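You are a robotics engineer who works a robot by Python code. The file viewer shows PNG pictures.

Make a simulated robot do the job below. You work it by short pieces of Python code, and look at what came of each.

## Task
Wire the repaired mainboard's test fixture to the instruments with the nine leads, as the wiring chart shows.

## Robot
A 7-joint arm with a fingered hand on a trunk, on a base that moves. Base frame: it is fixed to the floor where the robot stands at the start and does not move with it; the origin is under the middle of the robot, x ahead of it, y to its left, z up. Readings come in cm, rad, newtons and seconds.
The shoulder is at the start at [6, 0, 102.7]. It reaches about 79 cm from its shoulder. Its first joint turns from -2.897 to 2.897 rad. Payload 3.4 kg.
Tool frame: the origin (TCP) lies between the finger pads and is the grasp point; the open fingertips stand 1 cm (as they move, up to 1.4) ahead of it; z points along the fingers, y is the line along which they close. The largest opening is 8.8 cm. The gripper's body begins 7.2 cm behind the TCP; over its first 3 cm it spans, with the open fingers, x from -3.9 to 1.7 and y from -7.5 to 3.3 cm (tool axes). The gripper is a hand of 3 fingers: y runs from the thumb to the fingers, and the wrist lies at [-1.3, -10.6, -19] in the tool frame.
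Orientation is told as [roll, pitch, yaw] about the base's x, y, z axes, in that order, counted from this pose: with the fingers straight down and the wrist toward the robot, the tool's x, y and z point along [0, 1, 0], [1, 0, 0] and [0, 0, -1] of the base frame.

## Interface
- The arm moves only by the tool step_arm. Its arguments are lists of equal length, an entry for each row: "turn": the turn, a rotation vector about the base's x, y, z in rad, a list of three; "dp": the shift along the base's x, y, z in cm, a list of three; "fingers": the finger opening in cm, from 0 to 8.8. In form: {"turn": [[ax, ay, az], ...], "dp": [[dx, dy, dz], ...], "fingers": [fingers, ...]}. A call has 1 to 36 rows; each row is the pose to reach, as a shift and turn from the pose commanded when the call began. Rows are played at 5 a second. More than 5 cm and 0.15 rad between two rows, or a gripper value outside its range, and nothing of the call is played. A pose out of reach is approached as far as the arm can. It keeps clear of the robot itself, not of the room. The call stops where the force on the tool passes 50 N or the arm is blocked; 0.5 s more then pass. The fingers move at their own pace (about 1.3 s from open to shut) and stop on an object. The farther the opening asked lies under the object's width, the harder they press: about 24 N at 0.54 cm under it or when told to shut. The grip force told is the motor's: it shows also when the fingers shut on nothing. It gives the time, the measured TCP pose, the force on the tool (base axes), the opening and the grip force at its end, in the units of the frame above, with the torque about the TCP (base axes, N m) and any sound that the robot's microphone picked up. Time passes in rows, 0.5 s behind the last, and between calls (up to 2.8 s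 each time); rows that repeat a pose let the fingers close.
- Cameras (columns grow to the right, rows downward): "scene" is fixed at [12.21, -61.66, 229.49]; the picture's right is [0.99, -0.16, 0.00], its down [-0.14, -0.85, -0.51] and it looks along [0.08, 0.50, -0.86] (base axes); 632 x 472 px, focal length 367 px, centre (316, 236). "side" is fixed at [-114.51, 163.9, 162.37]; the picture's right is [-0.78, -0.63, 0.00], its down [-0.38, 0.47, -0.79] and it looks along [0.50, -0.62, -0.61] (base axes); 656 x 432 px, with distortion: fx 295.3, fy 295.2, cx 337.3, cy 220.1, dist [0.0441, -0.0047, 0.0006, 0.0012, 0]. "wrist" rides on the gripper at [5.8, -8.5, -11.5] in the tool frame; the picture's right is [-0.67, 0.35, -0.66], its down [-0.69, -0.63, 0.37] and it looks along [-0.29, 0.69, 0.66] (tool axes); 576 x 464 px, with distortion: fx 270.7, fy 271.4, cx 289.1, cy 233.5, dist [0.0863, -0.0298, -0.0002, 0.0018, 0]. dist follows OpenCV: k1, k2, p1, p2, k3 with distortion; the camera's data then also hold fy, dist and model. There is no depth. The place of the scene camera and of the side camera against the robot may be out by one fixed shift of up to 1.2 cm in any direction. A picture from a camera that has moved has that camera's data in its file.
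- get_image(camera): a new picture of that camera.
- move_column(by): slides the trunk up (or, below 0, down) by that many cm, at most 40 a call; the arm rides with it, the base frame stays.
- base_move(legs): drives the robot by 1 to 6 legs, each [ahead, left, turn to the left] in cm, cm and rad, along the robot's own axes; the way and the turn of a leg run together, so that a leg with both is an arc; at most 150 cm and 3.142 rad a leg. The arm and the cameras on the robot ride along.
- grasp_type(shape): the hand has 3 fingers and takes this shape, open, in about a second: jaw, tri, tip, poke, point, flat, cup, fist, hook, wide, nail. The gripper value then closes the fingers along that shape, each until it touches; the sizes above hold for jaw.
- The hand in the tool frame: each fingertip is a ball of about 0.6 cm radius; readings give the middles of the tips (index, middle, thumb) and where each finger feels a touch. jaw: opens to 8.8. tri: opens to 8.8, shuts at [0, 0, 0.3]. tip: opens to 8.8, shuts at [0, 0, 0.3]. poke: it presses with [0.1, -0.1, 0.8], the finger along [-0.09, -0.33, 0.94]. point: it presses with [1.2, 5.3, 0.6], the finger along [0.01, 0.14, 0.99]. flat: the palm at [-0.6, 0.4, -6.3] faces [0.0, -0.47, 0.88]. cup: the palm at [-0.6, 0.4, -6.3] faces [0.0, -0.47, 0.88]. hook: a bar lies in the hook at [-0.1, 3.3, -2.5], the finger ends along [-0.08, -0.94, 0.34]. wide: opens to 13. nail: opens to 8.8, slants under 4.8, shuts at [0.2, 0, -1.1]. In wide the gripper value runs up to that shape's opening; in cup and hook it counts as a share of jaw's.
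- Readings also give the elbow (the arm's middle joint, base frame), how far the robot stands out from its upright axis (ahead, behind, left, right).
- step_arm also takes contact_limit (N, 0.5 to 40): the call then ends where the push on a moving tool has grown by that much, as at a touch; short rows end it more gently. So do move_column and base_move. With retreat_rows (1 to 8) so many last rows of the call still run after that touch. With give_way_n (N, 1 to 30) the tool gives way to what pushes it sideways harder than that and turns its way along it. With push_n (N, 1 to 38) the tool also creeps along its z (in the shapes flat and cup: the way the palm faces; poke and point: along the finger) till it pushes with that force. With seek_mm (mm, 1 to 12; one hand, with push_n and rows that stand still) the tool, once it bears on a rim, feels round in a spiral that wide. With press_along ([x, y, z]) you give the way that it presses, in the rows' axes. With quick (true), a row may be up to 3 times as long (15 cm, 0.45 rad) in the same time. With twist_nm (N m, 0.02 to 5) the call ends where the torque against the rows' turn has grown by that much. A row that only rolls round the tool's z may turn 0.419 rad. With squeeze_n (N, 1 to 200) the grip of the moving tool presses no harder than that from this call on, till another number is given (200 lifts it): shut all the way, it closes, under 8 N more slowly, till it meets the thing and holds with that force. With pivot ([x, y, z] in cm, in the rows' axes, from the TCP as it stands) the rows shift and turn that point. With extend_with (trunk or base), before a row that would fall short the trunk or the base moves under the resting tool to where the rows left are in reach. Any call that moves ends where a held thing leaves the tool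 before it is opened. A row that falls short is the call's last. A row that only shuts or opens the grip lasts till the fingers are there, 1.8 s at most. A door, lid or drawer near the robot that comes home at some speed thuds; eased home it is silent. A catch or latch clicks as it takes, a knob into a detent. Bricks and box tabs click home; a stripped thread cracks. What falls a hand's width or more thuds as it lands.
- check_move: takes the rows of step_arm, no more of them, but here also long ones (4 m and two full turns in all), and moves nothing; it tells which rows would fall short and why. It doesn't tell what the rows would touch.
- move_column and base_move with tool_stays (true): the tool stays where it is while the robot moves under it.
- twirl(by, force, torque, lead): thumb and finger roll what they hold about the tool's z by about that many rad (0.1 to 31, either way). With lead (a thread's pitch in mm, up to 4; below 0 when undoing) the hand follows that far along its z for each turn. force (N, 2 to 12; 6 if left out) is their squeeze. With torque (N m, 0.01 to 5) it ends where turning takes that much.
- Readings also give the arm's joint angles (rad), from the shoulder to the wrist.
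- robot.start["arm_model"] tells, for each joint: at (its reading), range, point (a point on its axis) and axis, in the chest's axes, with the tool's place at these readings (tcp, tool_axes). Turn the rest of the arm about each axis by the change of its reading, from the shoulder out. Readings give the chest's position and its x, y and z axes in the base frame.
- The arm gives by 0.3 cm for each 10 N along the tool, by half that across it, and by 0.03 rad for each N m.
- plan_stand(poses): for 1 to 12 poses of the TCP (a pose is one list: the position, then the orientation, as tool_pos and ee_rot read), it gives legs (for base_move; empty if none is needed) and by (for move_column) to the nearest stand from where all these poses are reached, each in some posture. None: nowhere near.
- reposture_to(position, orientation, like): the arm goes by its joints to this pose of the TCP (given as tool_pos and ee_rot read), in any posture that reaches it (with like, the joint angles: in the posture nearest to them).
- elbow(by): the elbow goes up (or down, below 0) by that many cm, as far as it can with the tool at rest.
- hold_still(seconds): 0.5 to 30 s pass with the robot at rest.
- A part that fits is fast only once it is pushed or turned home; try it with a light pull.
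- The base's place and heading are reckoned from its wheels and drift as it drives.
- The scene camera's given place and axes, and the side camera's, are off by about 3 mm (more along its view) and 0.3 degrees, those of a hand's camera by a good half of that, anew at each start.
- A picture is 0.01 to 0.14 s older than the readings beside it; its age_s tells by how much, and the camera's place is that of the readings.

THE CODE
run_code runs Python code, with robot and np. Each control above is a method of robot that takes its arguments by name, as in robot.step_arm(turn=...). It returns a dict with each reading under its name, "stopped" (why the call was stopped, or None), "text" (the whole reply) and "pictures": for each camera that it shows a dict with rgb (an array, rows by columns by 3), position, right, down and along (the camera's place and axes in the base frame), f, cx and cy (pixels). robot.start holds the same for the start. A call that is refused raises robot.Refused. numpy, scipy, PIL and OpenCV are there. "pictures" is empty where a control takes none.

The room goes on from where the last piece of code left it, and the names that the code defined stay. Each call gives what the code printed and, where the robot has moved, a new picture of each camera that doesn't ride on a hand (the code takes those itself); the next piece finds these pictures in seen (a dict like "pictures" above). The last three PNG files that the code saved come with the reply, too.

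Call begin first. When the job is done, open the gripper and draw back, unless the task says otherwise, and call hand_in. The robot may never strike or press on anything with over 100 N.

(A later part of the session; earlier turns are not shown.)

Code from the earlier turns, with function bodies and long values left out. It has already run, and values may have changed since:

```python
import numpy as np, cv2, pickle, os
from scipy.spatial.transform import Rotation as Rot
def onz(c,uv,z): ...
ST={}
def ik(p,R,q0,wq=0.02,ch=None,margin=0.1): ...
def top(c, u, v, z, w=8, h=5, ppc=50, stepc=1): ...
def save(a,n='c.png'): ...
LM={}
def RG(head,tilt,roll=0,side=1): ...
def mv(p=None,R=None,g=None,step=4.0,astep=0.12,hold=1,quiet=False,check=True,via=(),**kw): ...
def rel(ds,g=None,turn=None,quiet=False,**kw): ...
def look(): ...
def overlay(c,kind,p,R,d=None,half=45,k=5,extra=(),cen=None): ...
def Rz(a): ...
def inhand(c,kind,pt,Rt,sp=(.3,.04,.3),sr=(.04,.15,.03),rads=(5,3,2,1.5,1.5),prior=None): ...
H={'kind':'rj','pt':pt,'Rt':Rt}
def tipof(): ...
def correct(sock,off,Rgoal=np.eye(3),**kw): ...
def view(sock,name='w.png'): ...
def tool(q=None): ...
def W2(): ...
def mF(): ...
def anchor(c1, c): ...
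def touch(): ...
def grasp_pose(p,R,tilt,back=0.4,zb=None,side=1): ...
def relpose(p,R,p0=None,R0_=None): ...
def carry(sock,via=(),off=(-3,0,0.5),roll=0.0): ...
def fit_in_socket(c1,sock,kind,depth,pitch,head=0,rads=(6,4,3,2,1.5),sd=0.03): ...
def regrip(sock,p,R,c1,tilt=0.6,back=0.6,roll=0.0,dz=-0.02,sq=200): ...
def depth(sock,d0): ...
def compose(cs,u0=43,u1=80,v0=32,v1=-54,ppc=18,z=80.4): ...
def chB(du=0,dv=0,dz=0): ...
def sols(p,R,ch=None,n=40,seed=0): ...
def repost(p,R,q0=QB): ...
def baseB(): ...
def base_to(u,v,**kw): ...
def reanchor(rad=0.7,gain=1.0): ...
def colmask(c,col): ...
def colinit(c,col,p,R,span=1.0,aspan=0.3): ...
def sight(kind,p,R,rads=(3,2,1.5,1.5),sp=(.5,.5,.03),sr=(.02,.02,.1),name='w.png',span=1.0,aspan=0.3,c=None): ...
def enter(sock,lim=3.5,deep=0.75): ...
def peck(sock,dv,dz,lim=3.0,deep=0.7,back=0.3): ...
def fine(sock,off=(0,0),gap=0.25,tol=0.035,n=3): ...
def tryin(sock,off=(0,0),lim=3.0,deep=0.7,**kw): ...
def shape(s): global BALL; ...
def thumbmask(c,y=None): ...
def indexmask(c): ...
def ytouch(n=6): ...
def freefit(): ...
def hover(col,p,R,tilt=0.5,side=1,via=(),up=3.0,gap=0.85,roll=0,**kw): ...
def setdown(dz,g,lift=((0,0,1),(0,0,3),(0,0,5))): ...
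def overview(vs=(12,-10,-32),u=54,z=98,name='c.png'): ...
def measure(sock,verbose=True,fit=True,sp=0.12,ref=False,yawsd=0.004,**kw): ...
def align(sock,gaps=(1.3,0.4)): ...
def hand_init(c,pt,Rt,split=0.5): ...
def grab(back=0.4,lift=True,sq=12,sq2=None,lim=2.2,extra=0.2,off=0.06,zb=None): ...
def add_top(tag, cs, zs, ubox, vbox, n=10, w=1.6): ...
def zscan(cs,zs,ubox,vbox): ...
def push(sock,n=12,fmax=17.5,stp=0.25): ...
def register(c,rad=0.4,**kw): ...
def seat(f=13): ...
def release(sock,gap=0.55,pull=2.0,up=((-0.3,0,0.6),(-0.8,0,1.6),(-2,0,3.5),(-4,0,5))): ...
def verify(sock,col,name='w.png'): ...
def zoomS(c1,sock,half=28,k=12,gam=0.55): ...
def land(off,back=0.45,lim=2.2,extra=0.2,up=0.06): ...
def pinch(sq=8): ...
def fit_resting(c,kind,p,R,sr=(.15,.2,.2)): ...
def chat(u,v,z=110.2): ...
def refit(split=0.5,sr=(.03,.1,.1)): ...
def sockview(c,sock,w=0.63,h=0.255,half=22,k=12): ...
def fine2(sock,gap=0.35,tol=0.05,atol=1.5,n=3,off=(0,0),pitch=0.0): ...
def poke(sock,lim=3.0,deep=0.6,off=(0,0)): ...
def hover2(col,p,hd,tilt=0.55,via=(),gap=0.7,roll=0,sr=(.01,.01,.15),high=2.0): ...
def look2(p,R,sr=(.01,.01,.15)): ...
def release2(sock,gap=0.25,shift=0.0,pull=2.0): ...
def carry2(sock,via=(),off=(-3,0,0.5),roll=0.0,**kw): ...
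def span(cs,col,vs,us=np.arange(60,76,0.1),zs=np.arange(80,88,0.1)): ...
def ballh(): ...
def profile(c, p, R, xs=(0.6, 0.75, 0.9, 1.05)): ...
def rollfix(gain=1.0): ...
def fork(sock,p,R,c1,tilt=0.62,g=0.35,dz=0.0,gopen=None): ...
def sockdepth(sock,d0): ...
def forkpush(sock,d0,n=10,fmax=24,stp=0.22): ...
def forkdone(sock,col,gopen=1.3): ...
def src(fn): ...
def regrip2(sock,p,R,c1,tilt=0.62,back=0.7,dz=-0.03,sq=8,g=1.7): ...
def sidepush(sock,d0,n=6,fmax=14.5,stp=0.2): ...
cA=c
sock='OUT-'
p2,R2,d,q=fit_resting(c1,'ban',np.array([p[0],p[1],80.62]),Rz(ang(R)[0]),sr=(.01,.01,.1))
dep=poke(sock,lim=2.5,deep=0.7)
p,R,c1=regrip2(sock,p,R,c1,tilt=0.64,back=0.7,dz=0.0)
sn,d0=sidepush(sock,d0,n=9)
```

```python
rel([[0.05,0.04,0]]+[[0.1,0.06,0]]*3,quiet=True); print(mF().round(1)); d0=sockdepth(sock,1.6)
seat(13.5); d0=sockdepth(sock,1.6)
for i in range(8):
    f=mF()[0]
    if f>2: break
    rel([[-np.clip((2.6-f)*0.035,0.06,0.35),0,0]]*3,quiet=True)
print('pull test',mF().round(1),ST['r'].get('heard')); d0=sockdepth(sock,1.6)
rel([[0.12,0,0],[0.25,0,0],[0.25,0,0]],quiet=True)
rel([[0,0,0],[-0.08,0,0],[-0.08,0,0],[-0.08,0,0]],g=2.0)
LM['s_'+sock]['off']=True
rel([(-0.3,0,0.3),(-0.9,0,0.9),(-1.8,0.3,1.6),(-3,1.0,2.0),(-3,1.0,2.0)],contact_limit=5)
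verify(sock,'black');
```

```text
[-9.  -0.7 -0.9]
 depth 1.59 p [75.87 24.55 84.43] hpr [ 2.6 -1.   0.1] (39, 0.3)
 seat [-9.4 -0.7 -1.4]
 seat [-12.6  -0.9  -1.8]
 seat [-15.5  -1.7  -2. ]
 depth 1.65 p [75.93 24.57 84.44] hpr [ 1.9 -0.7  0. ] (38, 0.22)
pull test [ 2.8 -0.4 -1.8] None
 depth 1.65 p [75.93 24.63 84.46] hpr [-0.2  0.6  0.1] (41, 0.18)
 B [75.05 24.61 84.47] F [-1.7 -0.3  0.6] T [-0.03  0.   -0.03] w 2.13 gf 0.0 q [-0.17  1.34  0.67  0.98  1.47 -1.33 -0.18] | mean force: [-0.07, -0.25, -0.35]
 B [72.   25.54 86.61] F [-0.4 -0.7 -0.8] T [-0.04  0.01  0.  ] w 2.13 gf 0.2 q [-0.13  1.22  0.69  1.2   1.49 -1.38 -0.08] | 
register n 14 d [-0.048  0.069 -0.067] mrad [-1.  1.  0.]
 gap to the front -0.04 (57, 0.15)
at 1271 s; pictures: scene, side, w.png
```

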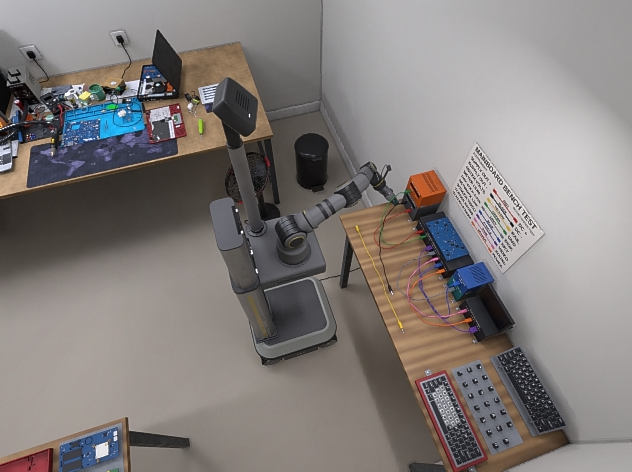

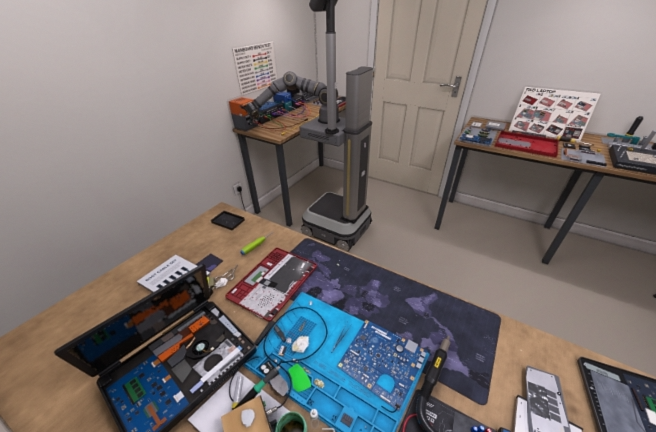

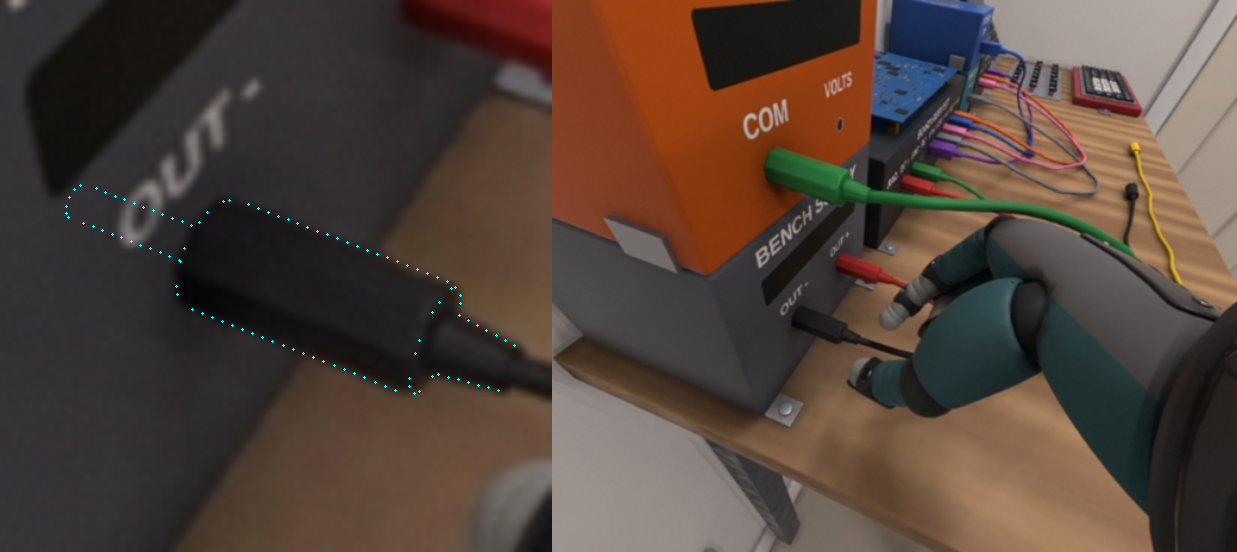

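```python
rel([(-0.4,1,0),(-0.8,2.2,0),(-1.3,3.5,0),(-2,5,0),(-3,6,0),(-3,6,0)],contact_limit=3)
c=look(); save(cv2.resize(c['rgb'],None,fx=1.5,fy=1.5),'w.png')
```

```text
B [68.9  31.55 86.52] F [ 0.5  0.4 -0.1] T [-0.02  0.   -0.01] w 2.13 gf 0.1 q [-0.28  1.26  0.72  1.12  1.52 -1.48 -0.04] |
at 1275 s; pictures: scene, side, w.png
```

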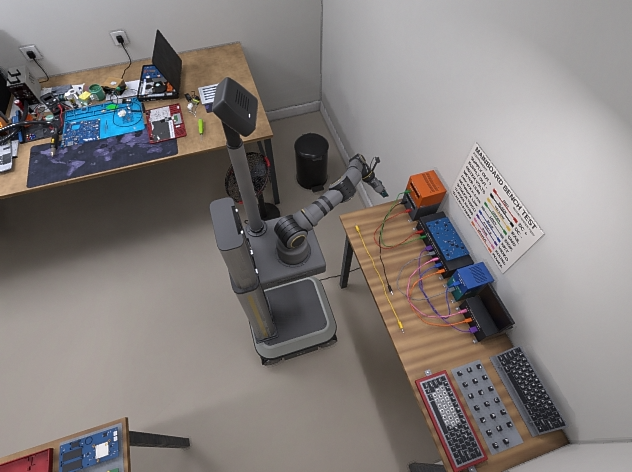

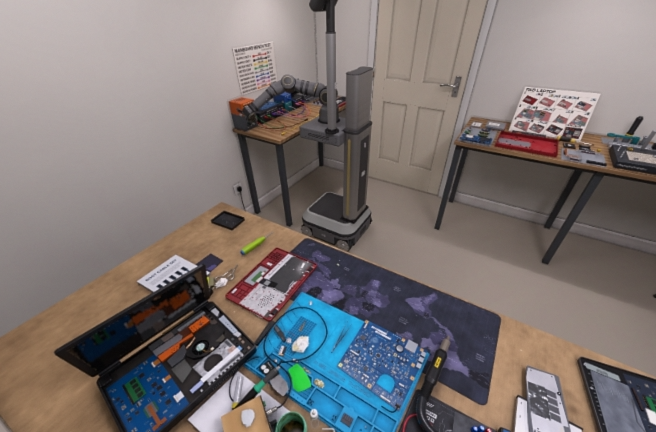

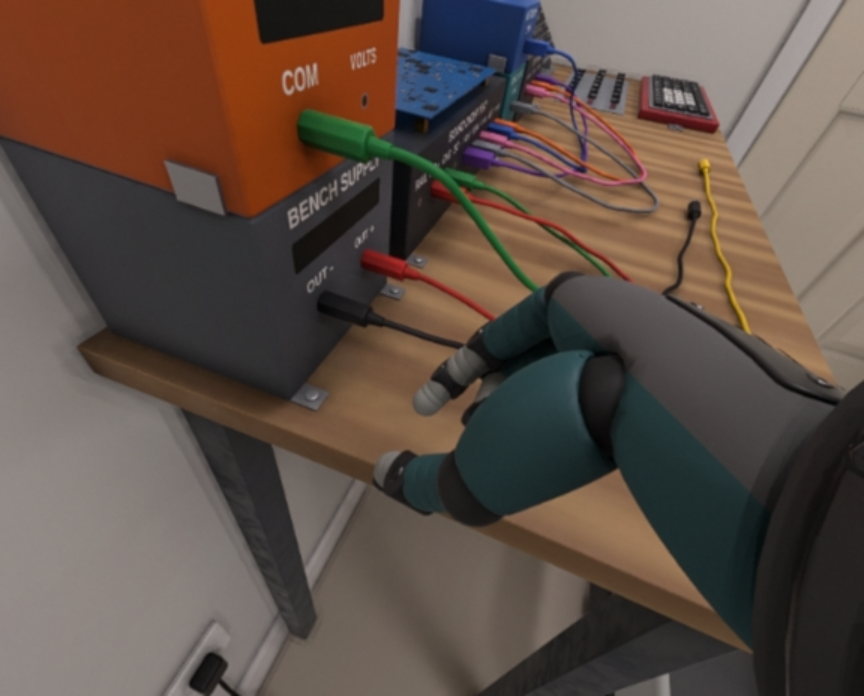

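```python
c=look(); print(onz(c,(694/1.5,210/1.5),80.62))
mv(np.array([58,8,98.0]),RG(0,0.6),via=[(np.array([62,31,90.0]),RG(0,0.62)),(np.array([58,27,97.0]),RG(0,0.6))],hold=1)
base_to(17,-2,tool_stays=True)
```

```text
[ 52.603 -13.308  80.62 ]
 B [58.3   8.12 97.87] F [-0.1 -0.8  0.7] T [-0.01  0.    0.02] w 2.15 gf 0.1 q [ 0.65  0.34  0.99  2.24  1.69 -1.05 -0.06] | 
 B [58.12  8.38 97.89] F [-0.7  0.6 -0.7] T [-0.03  0.   -0.01] w 2.15 gf 0.1 q [ 0.3   0.43  1.11  2.22  1.87 -1.38  0.17] | 
 base (array([16.772, -1.971]), np.float64(0.0006400285818540241))
at 1281 s; pictures: scene, side
```

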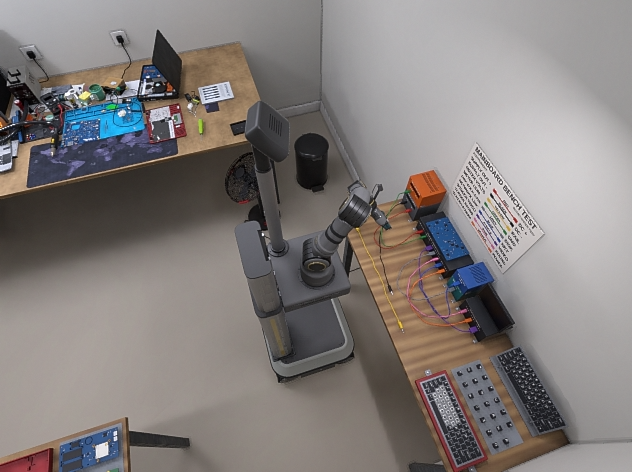

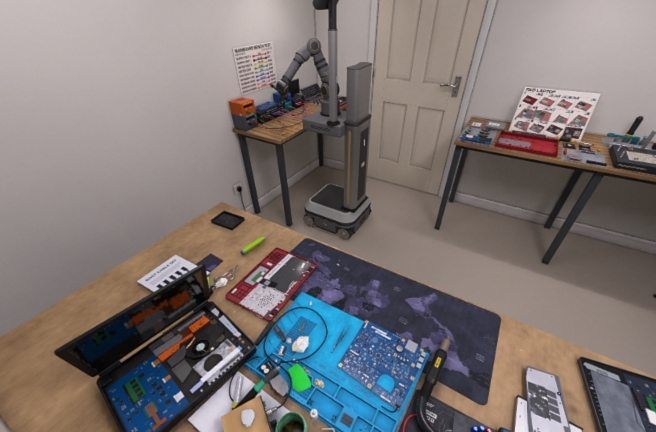

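```python
mv(np.array([62,4,96.0]),RG(0,0.6),hold=3)
reanchor()
def trypath(path,st=None,q=None,T=0.62):
    q=np.array(ST['r']['joint angles']) if q is None else np.array(q); st=st or tuple(baseB()[0])
    for P,h in path:
        q,e,pts=ik(np.array(P,float),RG(np.radians(h),T),q,ch=chat(*st)); print('  ',q.round(2),round(e,3),pts[3].round(0),pts[5].round(0))
path=[((60,0,93),-20),((57,-5,90),-45),((54,-9,87),-70),((52.6,-12.7,81),-90),((54,-11,85),-70),((58,-7,86),-45),((64,-2,86),-20),((72,1,85),0),((75,1,84.7),0)]
trypath(path); print(); trypath(path,q=[0.4,0.7,0.4,1.8,1.9,-1.0,-0.2])
```

```text
B [62.    4.05 95.92] F [-0.1  0.9 -1.1] T [0.   0.01 0.03] w 2.15 gf 0.2 q [ 0.38  0.48  0.99  2.21  1.72 -1.27  0.12] | mean force: [0.16, -0.21, -0.38]
register n 29 d [-0.021 -0.166  0.14 ] mrad [ 2.3  1.6 -0.2]
   [ 0.28  0.64  0.86  2.14  1.8  -1.43  0.39] 0.0 [ 40.  -5. 130.] [ 52.  14. 108.]
   [ 0.31  0.77  0.76  2.04  1.97 -1.51  0.6 ] 0.0 [ 42.  -6. 127.] [ 56.  11. 105.]
   [ 0.38  0.89  0.67  1.91  2.14 -1.53  0.77] 0.0 [ 44.  -8. 125.] [ 60.   6. 102.]
   [ 0.44  1.1   0.56  1.7   2.22 -1.5   0.88] 0.0 [ 46. -11. 120.] [63. -1. 96.]
   [ 0.4   0.93  0.63  1.9   2.08 -1.49  0.77] 0.0 [ 44.  -9. 124.] [ 60.   4. 100.]
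   [ 0.3   0.88  0.67  1.99  1.87 -1.45  0.63] 0.0 [ 44.  -6. 125.] [ 57.   9. 101.]
   [ 0.2   0.89  0.67  1.97  1.62 -1.36  0.43] 0.0 [ 45.  -4. 125.] [ 56.  12. 101.]
   [ 0.16  0.96  0.6   1.8   1.38 -1.19  0.18] 0.0 [ 46.  -4. 123.] [ 60.  12. 100.]
   [ 0.14  1.03  0.59  1.66  1.39 -1.17  0.1 ] 0.0 [ 47.  -4. 121.] [63. 12. 99.]

   [ 0.03  0.52  0.58  2.14  1.93 -1.28  0.35] 0.0 [ 38.  -1. 131.] [ 52.  14. 108.]
   [ 0.08  0.66  0.5   2.04  2.11 -1.37  0.53] 0.0 [ 41.  -2. 129.] [ 56.  11. 105.]
   [ 0.16  0.79  0.42  1.91  2.29 -1.4   0.68] 0.0 [ 43.  -4. 126.] [ 60.   6. 102.]
   [ 0.25  1.02  0.34  1.7   2.4  -1.38  0.77] 0.0 [ 46.  -7. 121.] [63. -1. 96.]
   [ 0.18  0.84  0.39  1.9   2.24 -1.35  0.68] 0.0 [ 44.  -5. 125.] [ 60.   4. 100.]
   [ 0.08  0.78  0.43  1.99  2.02 -1.3   0.57] 0.0 [ 43.  -2. 126.] [ 57.   9. 101.]
   [-0.01  0.79  0.43  1.97  1.76 -1.21  0.41] 0.0 [ 44.  -1. 126.] [ 56.  12. 101.]
   [-0.02  0.88  0.38  1.8   1.51 -1.04  0.2 ] 0.0 [ 45.  -0. 124.] [ 60.  12. 100.]
   [-0.03  0.95  0.38  1.66  1.53 -1.04  0.11] 0.0 [ 46.  -0. 123.] [63. 12. 99.]
at 1282 s; pictures: scene, side
```

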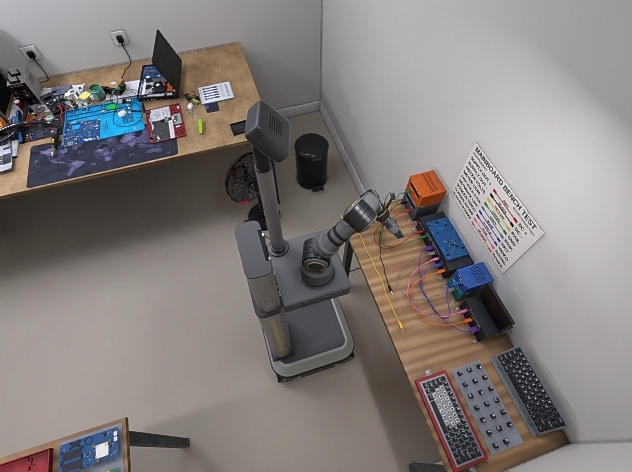

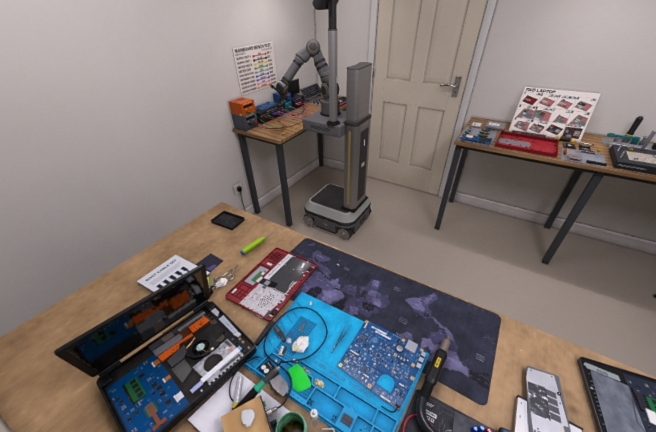

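```python
H.update(tilt=0.62,side=1,col='black',kind='ban')
mv(np.array([52.6,-10.5,85.0]),RG(np.radians(-90),0.62),g=1.9,via=[(np.array(P,float),RG(np.radians(h),0.62)) for P,h in path[:3]],hold=3)
c=look(); save(np.hstack([top(c,52.6,-13.3,80.6,10,10,55),cv2.resize(c['rgb'],(683,550))]),'w.png')
```

```text
B [ 52.64 -10.65  85.07] F [-0.4 -1.2  0.3] T [ 0.02 -0.01 -0.01] w 2.08 gf 0.1 q [ 0.44  0.97  0.64  1.77  2.3  -1.56  0.89] | mean force: [0.05, 0.05, -0.13]
at 1286 s; pictures: scene, side, w.png
```

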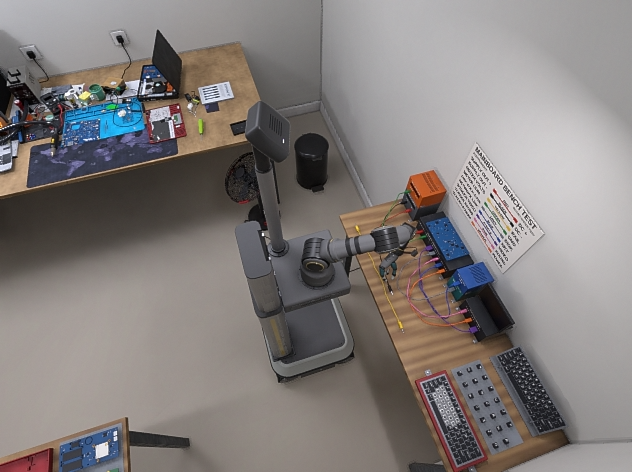

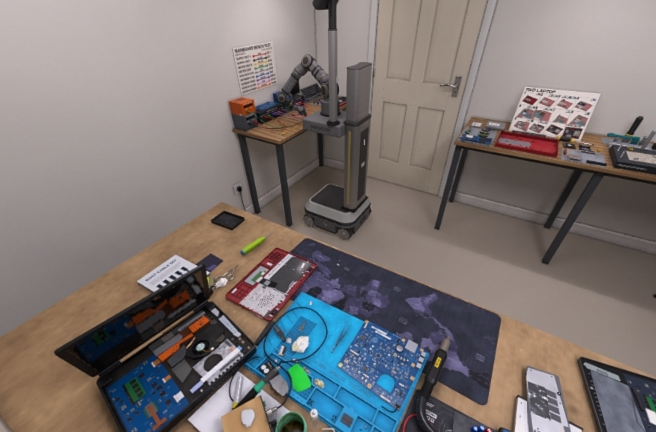

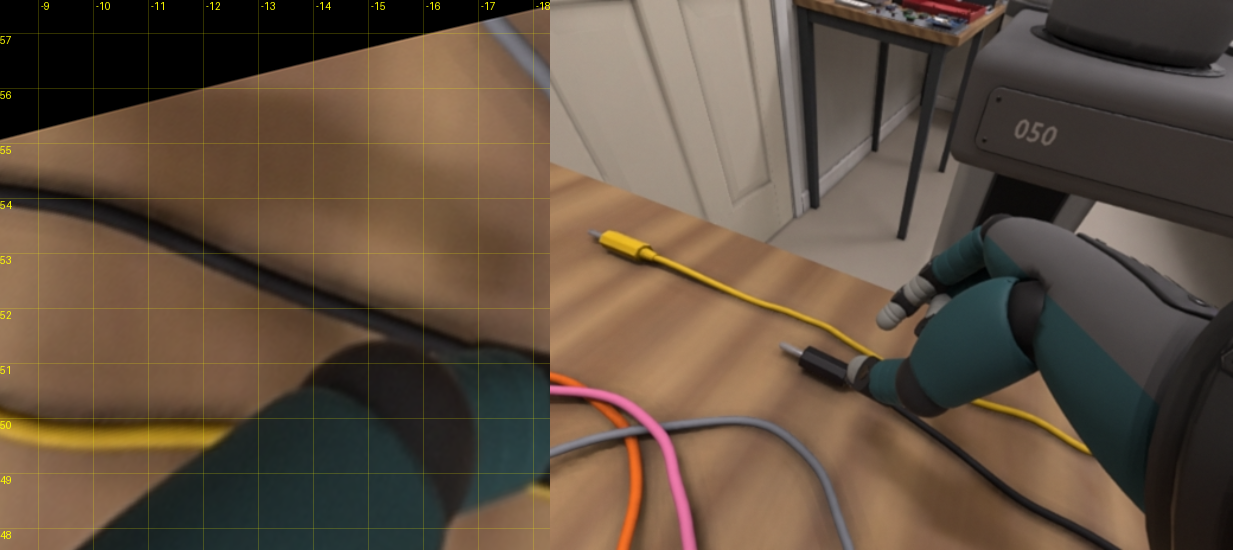

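```python
k=576/683
tip_=onz(c,((781-550)*k,345*464/550),80.62); mid=onz(c,((828-550)*k,367*464/550),80.62); print(tip_,mid)
hd=np.arctan2(*(tip_-mid)[1::-1]); print(np.degrees(hd))
ax=(tip_-mid)/np.linalg.norm(tip_-mid)
look2(tip_-ax*3.02,Rz(hd))
for uv in [(750,300),(800,318),(830,330),(870,355)]: print(onz(c,((uv[0]-550)*k,uv[1]*464/550),80.22))
```

```text
[ 52.527 -16.507  80.62 ] [ 52.638 -13.362  80.62 ]
-92.02149193407239
 plug [ 52.64 -13.56  80.62] [-93.3   0.    0. ] (45, 0.12)
[ 50.284 -20.407  80.22 ]
[ 50.133 -16.785  80.22 ]
[ 50.117 -14.614  80.22 ]
[ 50.668 -11.553  80.22 ]
at 1286 s; pictures: w.png
```

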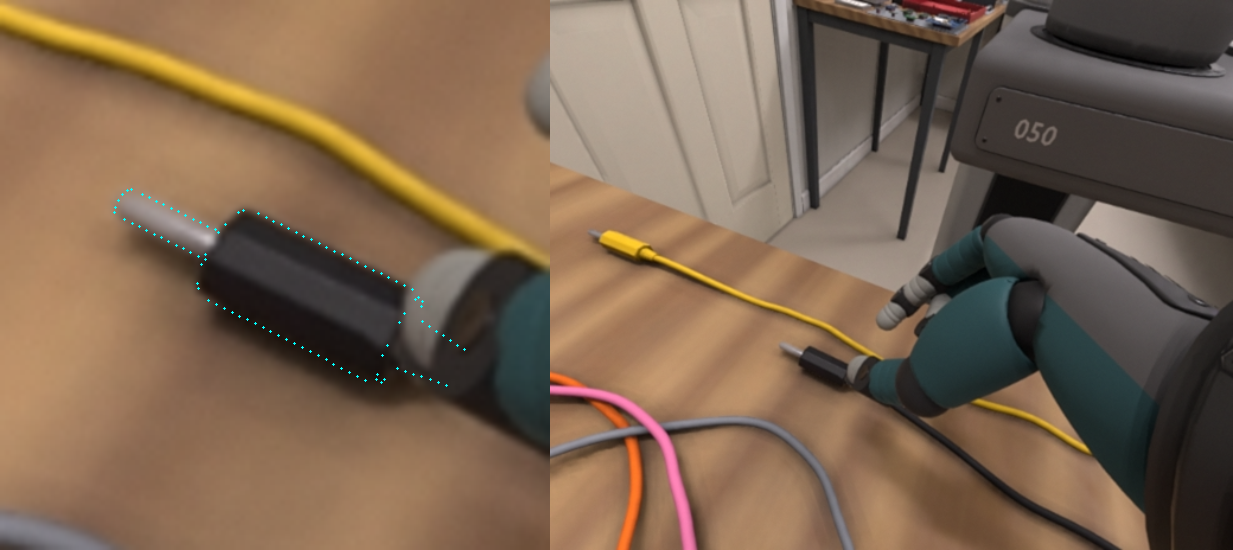

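```python
for uv in [(465,620),(458,710),(462,780),(440,890),(730,675),(860,750)]: print(onz(cA,(uv[0]/2,uv[1]/2),80.4).round(1))
rel([[0,0,0]]*2,g=1.8,quiet=True); H['c']=look()
pg=land((0.08,0,0),back=0.6,lim=3.0,extra=0.25,up=0.0)
r=rel([[-0.03,0,-0.04]]*3); print(mF())
look2(H['p'],H['R'],sr=(.01,.01,.05))
o=pinch(7); print(ballh(),mF())
save(np.hstack([o,cv2.resize(look()['rgb'],(683,550))]),'w.png')
```

```text
[67.7  4.6 80.4]
[63.7  5.7 80.4]
[61.1  6.  80.4]
[58.1  7.3 80.4]
[61.8 -6.8 80.4]
[ 57.3 -10.8  80.4]
 B [ 52.64 -12.78  80.99] F [0.3 0.7 0.4] T [0.   0.02 0.  ] w 1.75 gf 10.6 q [ 0.44  1.09  0.56  1.67  2.26 -1.52  0.88] | touch: [[0.07, 0.57, 0.22], -, [0.03, -0.6, 0.22]] ; stopped in row 10: the force on the tool changed by as much as was asked; the commanded pose now lies on the row's line, as far along as the tool got
 B [ 52.6  -12.79  81.03] F [-0.3  0.2  2.2] T [ 0.    0.   -0.01] w 1.79 gf 0.7 q [ 0.44  1.09  0.56  1.68  2.26 -1.52  0.88] | mean force: [-0.11, -0.38, 1.68] ; touch: [-, -, [-0.35, -1.46, 0.9]]
[-0.166 -0.359  1.68 ]
 plug [ 52.44 -13.5   80.62] [-94.9  -0.   -0. ] (32, 0.2)
 B [ 52.63 -12.79  81.01] F [1.3 0.2 0.7] T [ 0.    0.   -0.03] w 1.55 gf 3.3 q [ 0.44  1.09  0.56  1.67  2.26 -1.52  0.88] | mean force: [0.25, 0.06, 1.58] ; touch: [[0.09, 0.65, 0.31], -, [-0.16, -0.83, 0.51]]
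 in tool [ 0.427 -0.078  0.482] axis [0.812 0.05  0.581] | bench tip [ 52.341 -16.433  80.87 ] head/pitch/roll deg [-96.2   0.   -0.3]
(54, 0.19) touch [-0.09   0.169] [[0.04, 1.13, 0.23], [-0.81, -0.3, -4.52], [0.13, -1.23, 0.17]]
(-0.09, -0.46) [0.256 0.021 1.58 ]
at 1293 s; pictures: scene, side, w.png
```

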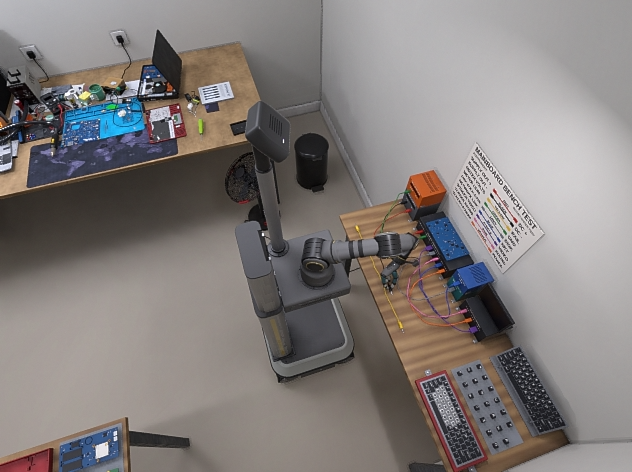

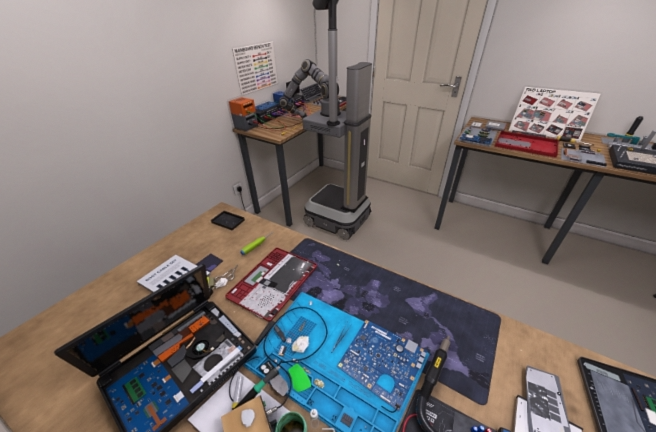

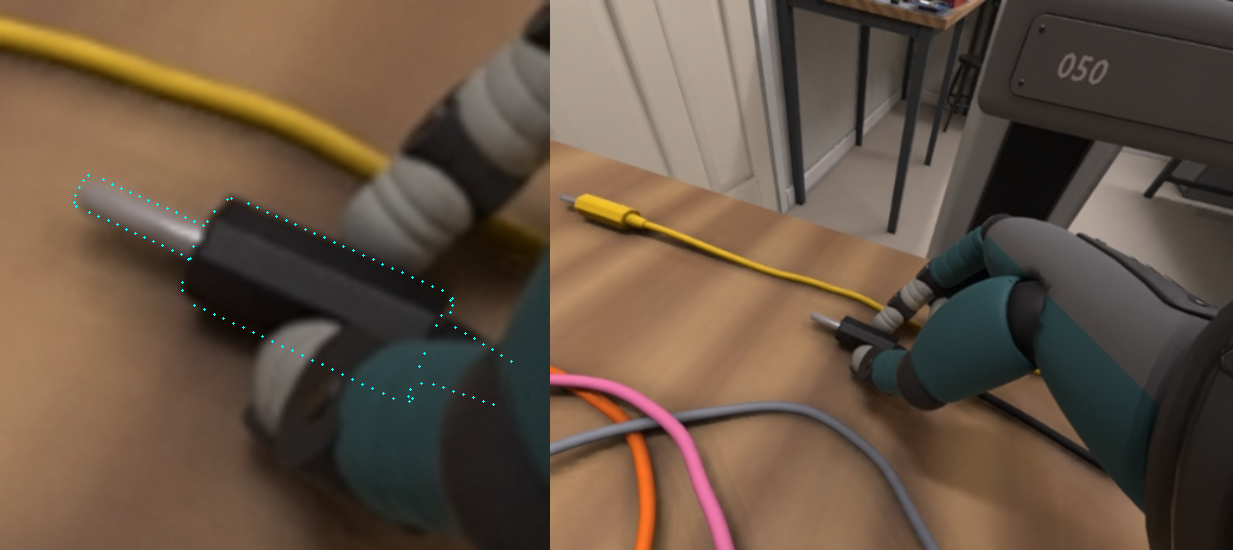

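```python
rel([[0,0,0],[0,0,0.4],[0,0,1.0],[0,0,2],[0,0,3.5],[0,0,3.5]],squeeze_n=7)
o1=refit(0.4,sr=(.02,.1,.04)); print(ballh())
save(np.hstack([o1,cv2.resize(look()['rgb'],(683,550))]),'w.png')
```

```text
B [ 52.57 -12.76  84.49] F [-0.5  0.7  0.3] T [-0.01 -0.01 -0.03] w 1.55 gf 2.7 q [ 0.47  0.99  0.6   1.73  2.31 -1.56  0.86] | touch: [[0.09, 0.71, 0.3], -, [0.0, -0.65, 0.28]]
 in tool [ 0.399 -0.01   0.529] axis [0.825 0.054 0.562] | bench tip [ 52.205 -16.392  84.364] head/pitch/roll deg [-96.5  -1.3  -0.3]
(64, 0.19) touch [-0.03   0.118] [[0.04, 1.13, 0.23], [-0.81, -0.3, -4.52], [0.13, -1.23, 0.17]]
(-0.03, -0.47)
at 1295 s; pictures: scene, side, w.png
```

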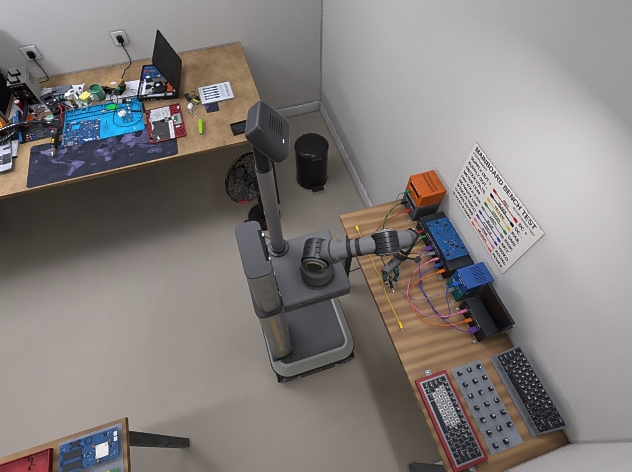

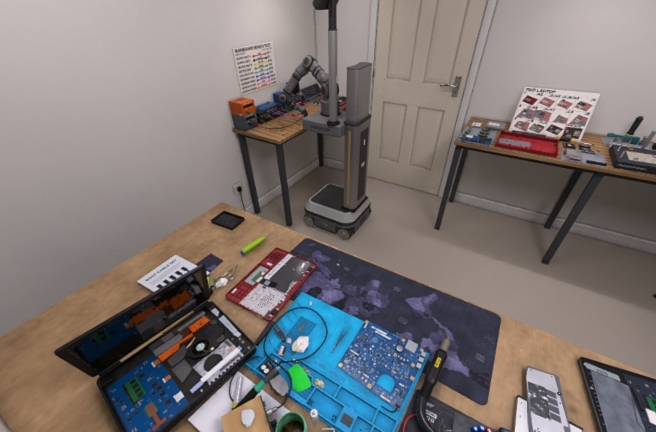

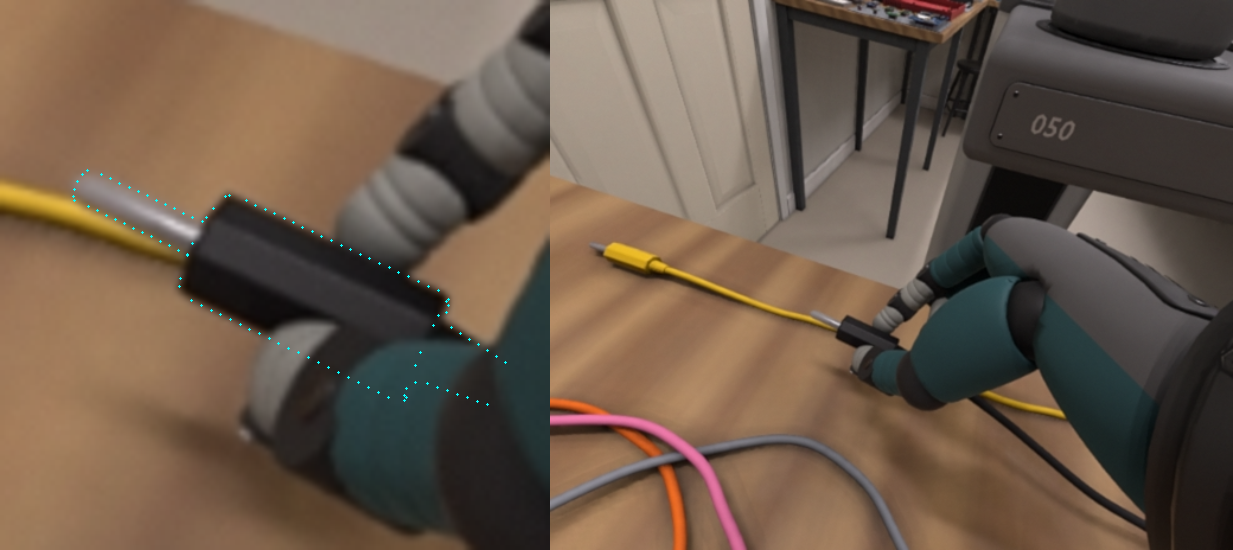

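```python
sock='DC-'; T=0.62
via=[(np.array(P,float),RG(np.radians(h),T)) for P,h in [((55.5,-12,85),-68),((60.5,-7.5,85.5),-38),((66,-1,85.8),-8),((69.5,1.0,86),2)]]
carry2(sock,via=via,off=(-1.8,0,0.8),roll=0.0)
o=refit(0.4); print(ballh())
measure(sock,ref=True,yawsd=0.04,sp=0.25)
view(sock)
```

```text
B [72.01  0.99 85.53] F [ 0.4 -0.5  0. ] T [ 0.01  0.04 -0.03] w 1.19 gf 3.0 q [ 0.19  0.91  0.62  1.84  1.39 -1.15  0.12] | mean force: [0.65, 0.35, -0.37] ; touch: [[-0.04, 0.65, 0.37], -, [-0.04, -0.56, 0.28]]
 in tool [0.405 0.019 0.569] axis [0.845 0.087 0.527] | bench tip [75.682  0.884 85.404] head/pitch/roll deg [-2.3 -2.2  0.2]
(53, 0.26) touch [-0.005  0.078] [[0.0, 1.09, 0.36], [-0.81, -0.3, -4.52], [0.13, -1.23, 0.17]]
(0.02, -0.5)
 tip [-1.64 -0.1   0.71] hpr [-2.2 -2.5  0.4] (53, 0.27) lm 23 d [-0.03  0.1  -0.25] pt [0.4  0.03 0.59] ax [0.849 0.086 0.521] w 1.19 gf 3.0
at 1300 s; pictures: scene, side, w.png
```

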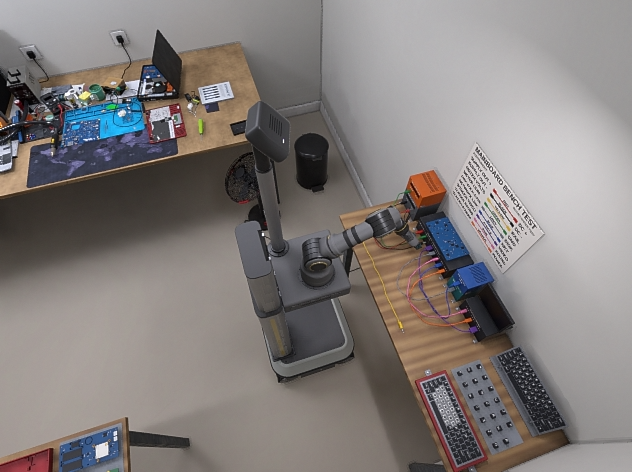

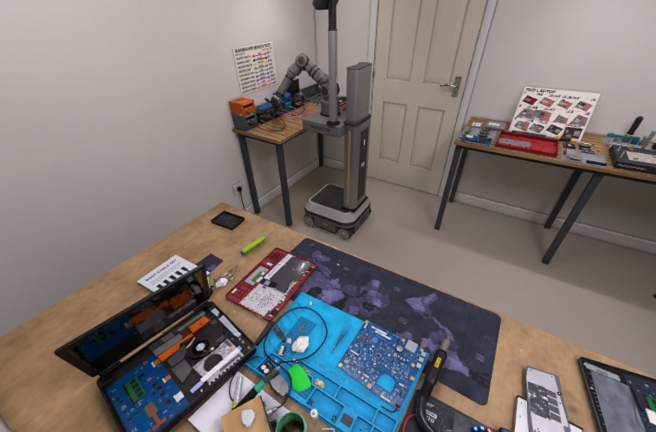

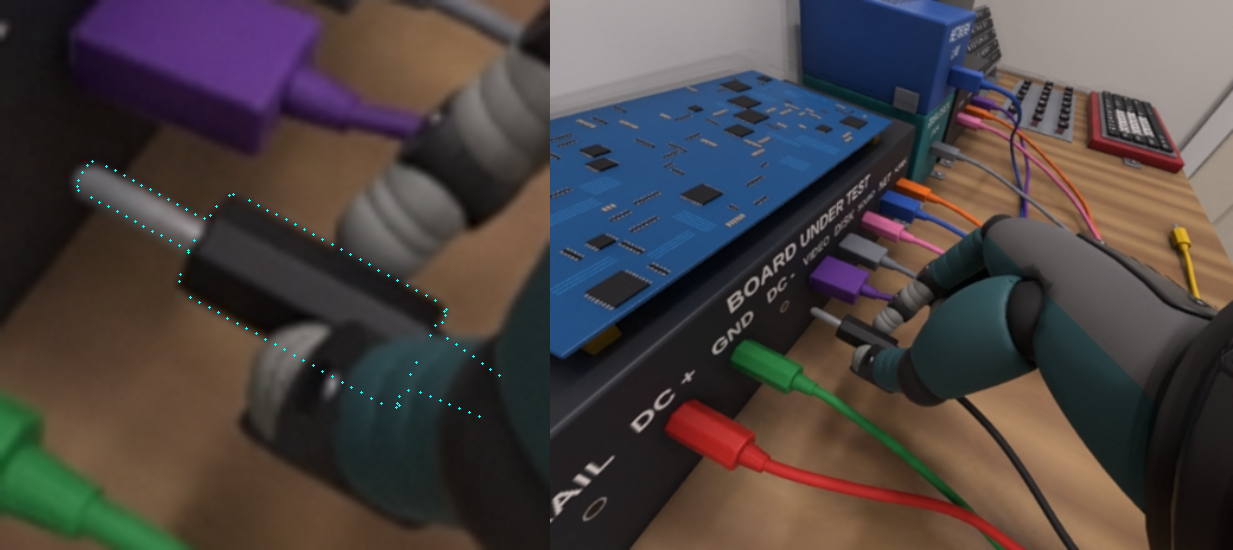

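```python
reanchor()
measure(sock,yawsd=0.02)
correct(sock,[-0.9,0,0],Rot.from_euler('y',0.01).as_matrix(),contact_limit=3); measure(sock,ref=True,yawsd=0.03)
fine2(sock,gap=0.3,pitch=0.5,tol=0.045,atol=2.0)
dep=poke(sock,lim=2.5,deep=0.7); print(dep,ballh())
```

```text
register n 23 d [-0.033  0.102 -0.245] mrad [2.3 0.9 0.8]
 tip [-1.64 -0.1   0.71] hpr [-2.2 -2.5  0.4] (52, 0.25) lm 23 d [ 0.    0.   -0.01] pt [0.4  0.03 0.58] ax [0.849 0.086 0.522] w 1.19 gf 3.0
 tip [-0.94  0.06  0.09] hpr [ 0.4 -1.1  0.4] (50, 0.28) lm 25 d [-0.06 -0.14  0.18] pt [0.4  0.04 0.62] ax [0.864 0.083 0.496] w 1.24 gf 2.9
 tip [-0.32 -0.02  0.06] hpr [-0.1  0.1  0.4] (44, 0.2) lm 25 d [-0.08 -0.06  0.02] pt [0.4  0.04 0.62] ax [0.867 0.083 0.492] w 1.24 gf 3.4
 tip [-0.23  0.02  0.01] hpr [-0.1 -0.1  0.4] (46, 0.2) lm 23 d [-0.02 -0.03  0.11] pt [0.4  0.05 0.62] ax [0.868 0.083 0.489] w 1.24 gf 3.2
 B [74.16  1.07 84.64] F [-1.5  0.8  1. ] T [-0.05 -0.02  0.01] w 1.15 gf 4.4 q [ 0.21  0.97  0.64  1.7   1.44 -1.13 -0.08] | touch: [[0.13, 0.9, 0.3], -, [0.01, -0.6, 0.32]] ; stopped in row 9: the force on the tool changed by as much as was asked; the commanded pose now lies on the row's line, as far along as the tool got
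 tip [ 0.42 -0.09  0.01] hpr [-0.1 -0.7  0.5] (31, 0.21) lm 22 d [-0.02 -0.07  0.12] pt [0.32 0.06 0.57] ax [0.874 0.083 0.48 ] w 1.15 gf 4.4
0.4248229031778834 (0.09, -0.43)
at 1304 s; pictures: scene, side, w.png, z.png
```

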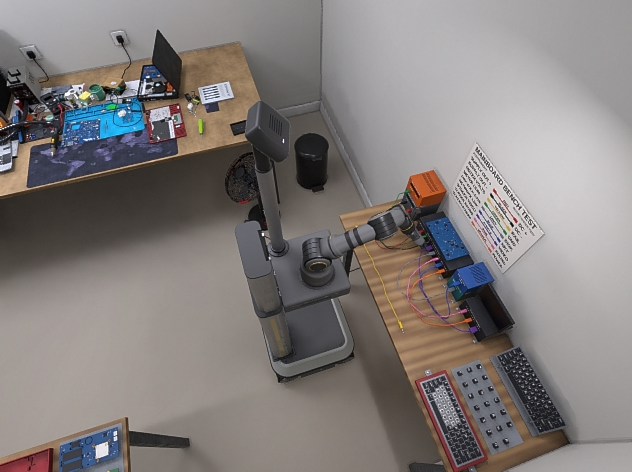

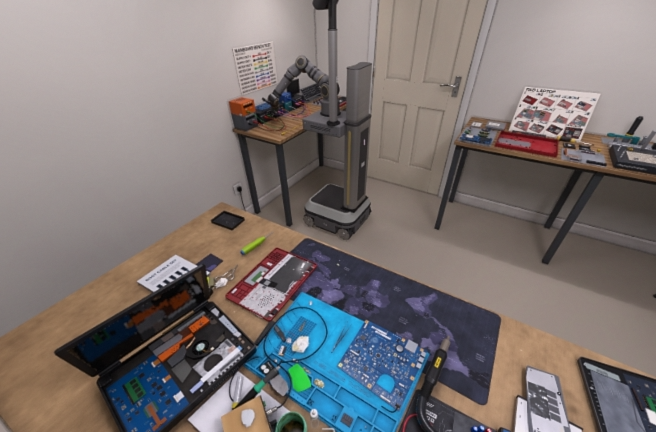

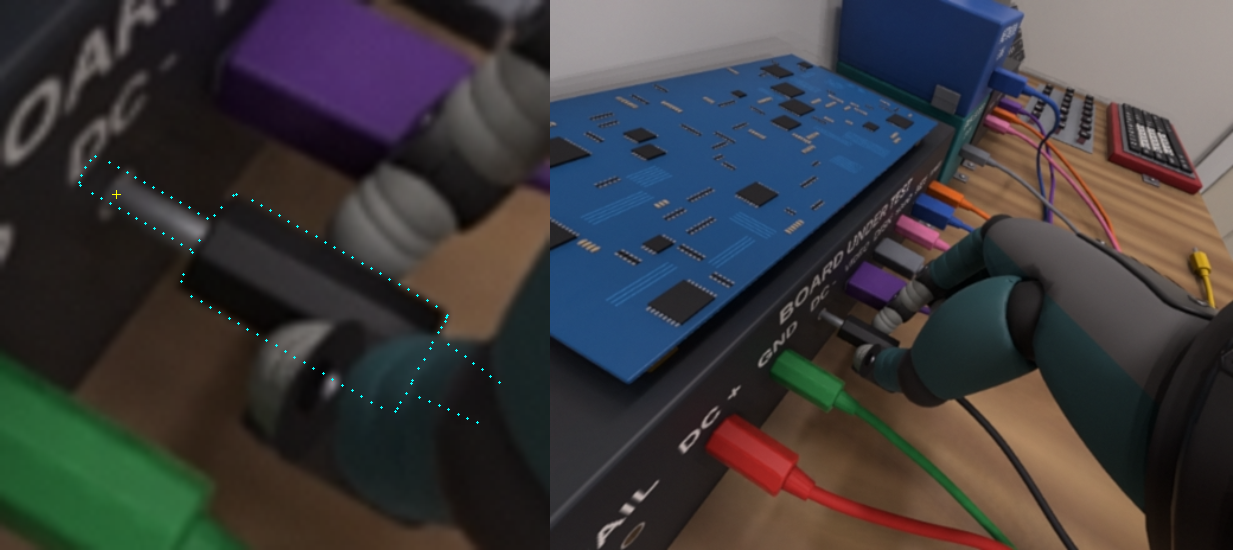

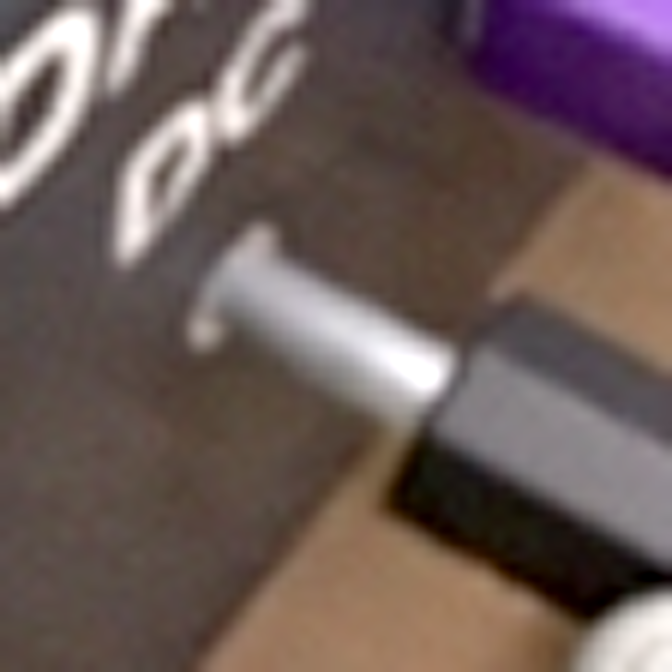

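```python
rel([[0,0.04,0]]*3,g=0.0,squeeze_n=12)
rel([[0.1,0.02,0]]+[[0.2,0.03,0]]*3,contact_limit=6); d0=sockdepth(sock,0.5)
rel([[0.1,0.0,0]]+[[0.2,0.0,0]]*3,contact_limit=6); d0=sockdepth(sock,d0+0.1)
c1=H['c']; print((c1['TP']+np.array(c1['tips'])@c1['TR'].T)[[0,2]].round(2))
save(np.hstack([overlay(H['c'],H['kind'],H['p'],H['R'],half=55),cv2.resize(H['c']['rgb'],(683,550))]),'w.png')
```

```text
B [74.16  1.1  84.68] F [-1.3  0.2  0.3] T [-0.01  0.03 -0.01] w 1.23 gf 5.1 q [ 0.21  0.97  0.64  1.7   1.44 -1.13 -0.08] | mean force: [-0.62, -0.14, -0.16] ; touch: [[0.04, 0.69, 0.33], -, [0.0, -0.55, 0.29]]
 B [74.27  1.11 84.72] F [-4.1 -0.1  1. ] T [-0.02  0.02 -0.04] w 0.86 gf 12.1 q [ 0.2   0.98  0.64  1.69  1.44 -1.13 -0.08] | mean force: [-3.23, -1.16, -0.07] ; touch: [[0.05, 0.81, 0.36], -, [-0.03, -0.47, 0.25]]
 depth 0.52 p [74.8   1.08 84.33] hpr [ 0.  -2.7  0. ] (27, 0.12)
 B [74.47  1.12 84.68] F [-6.   0.   0.4] T [ 0.    0.01 -0.03] w 0.86 gf 12.0 q [ 0.2   0.98  0.64  1.68  1.45 -1.13 -0.09] | mean force: [-5.48, -1.04, 0.46] ; touch: [[0.0, 0.67, 0.31], -, [-0.09, -0.51, 0.27]]
 depth 0.54 p [74.82  1.05 84.36] hpr [ 0.6 -2.1  0. ] (28, 0.14)
[[74.64  0.07 84.35]
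 [74.44  1.95 84.59]]
at 1308 s; pictures: scene, side, w.png
```

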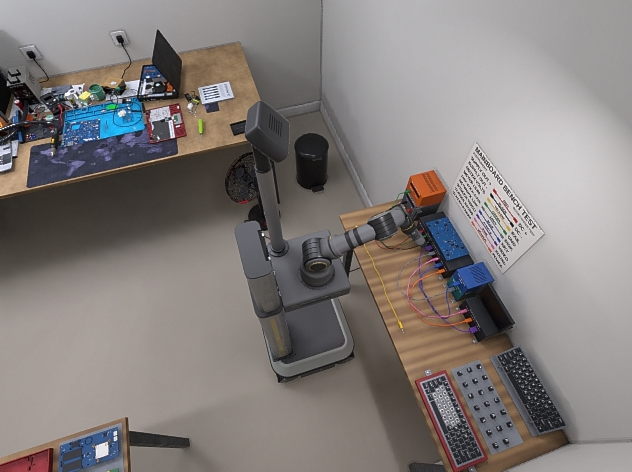

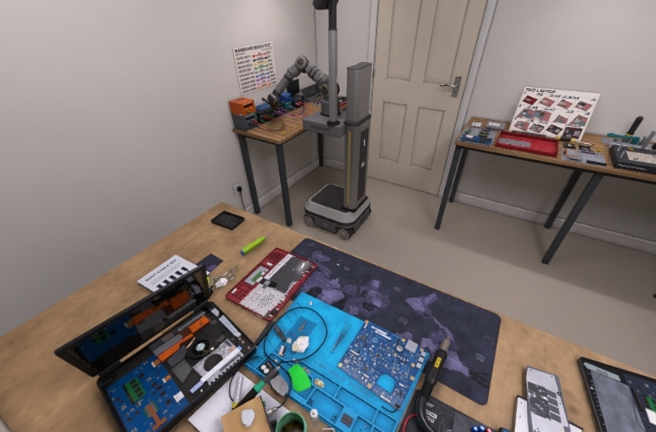

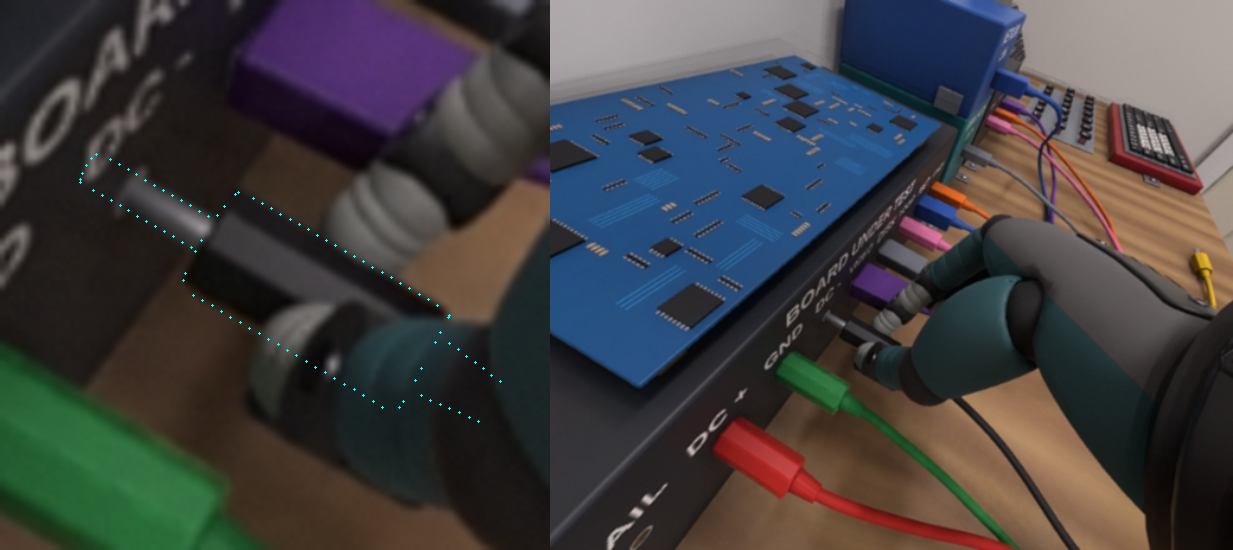

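```python
rel([[-0.12,0,0],[-0.25,0,0],[-0.25,0,0]],quiet=True); print(mF().round(1))
rel([[-0.05,0.05,0],[-0.15,0.1,0],[-0.25,0.1,0],[-0.3,0.1,0]],g=1.6)
c1=register(look())[0]; c1['pmask']=thumbmask(c1); p,R=fit_in_socket(c1,sock,'ban',0.54,-0.04,0)
p,R,c1=regrip2(sock,p,R,c1,tilt=0.62,back=0.85,dz=0.0,g=1.6)
```

```text
[-2.3 -0.5  0.1]
 B [73.96  1.2  84.55] F [0.1 1.4 0.2] T [-0.   -0.03  0.02] w 1.64 gf 0.1 q [ 0.2   0.97  0.64  1.71  1.44 -1.13 -0.07] | touch: [[0.37, 2.33, -0.13], -, -]
register n 21 d [-0.002 -0.039  0.194] mrad [ 2.9  0.8 -1.6]
 depth 0.58 p [74.87  1.08 84.24] hpr [-0.  -4.9  0.1] (34, 0.24)
 B [73.9   1.25 84.21] F [0.  0.1 0. ] T [-0.   -0.02  0.01] w 1.63 gf 0.0 q [ 0.16  1.    0.61  1.72  1.39 -1.18  0.12] | 
 regrip residual [-0.01 -0.07 -0.03]
 depth 0.58 p [74.86  1.   84.25] hpr [ 1.7 -4.7 -0. ] (41, 0.34)
 tips [[73.95 -0.28 84.12]
 [73.92  2.43 84.24]] want [74.02  0.98 84.18]
at 1314 s; pictures: scene, side, w.png
```

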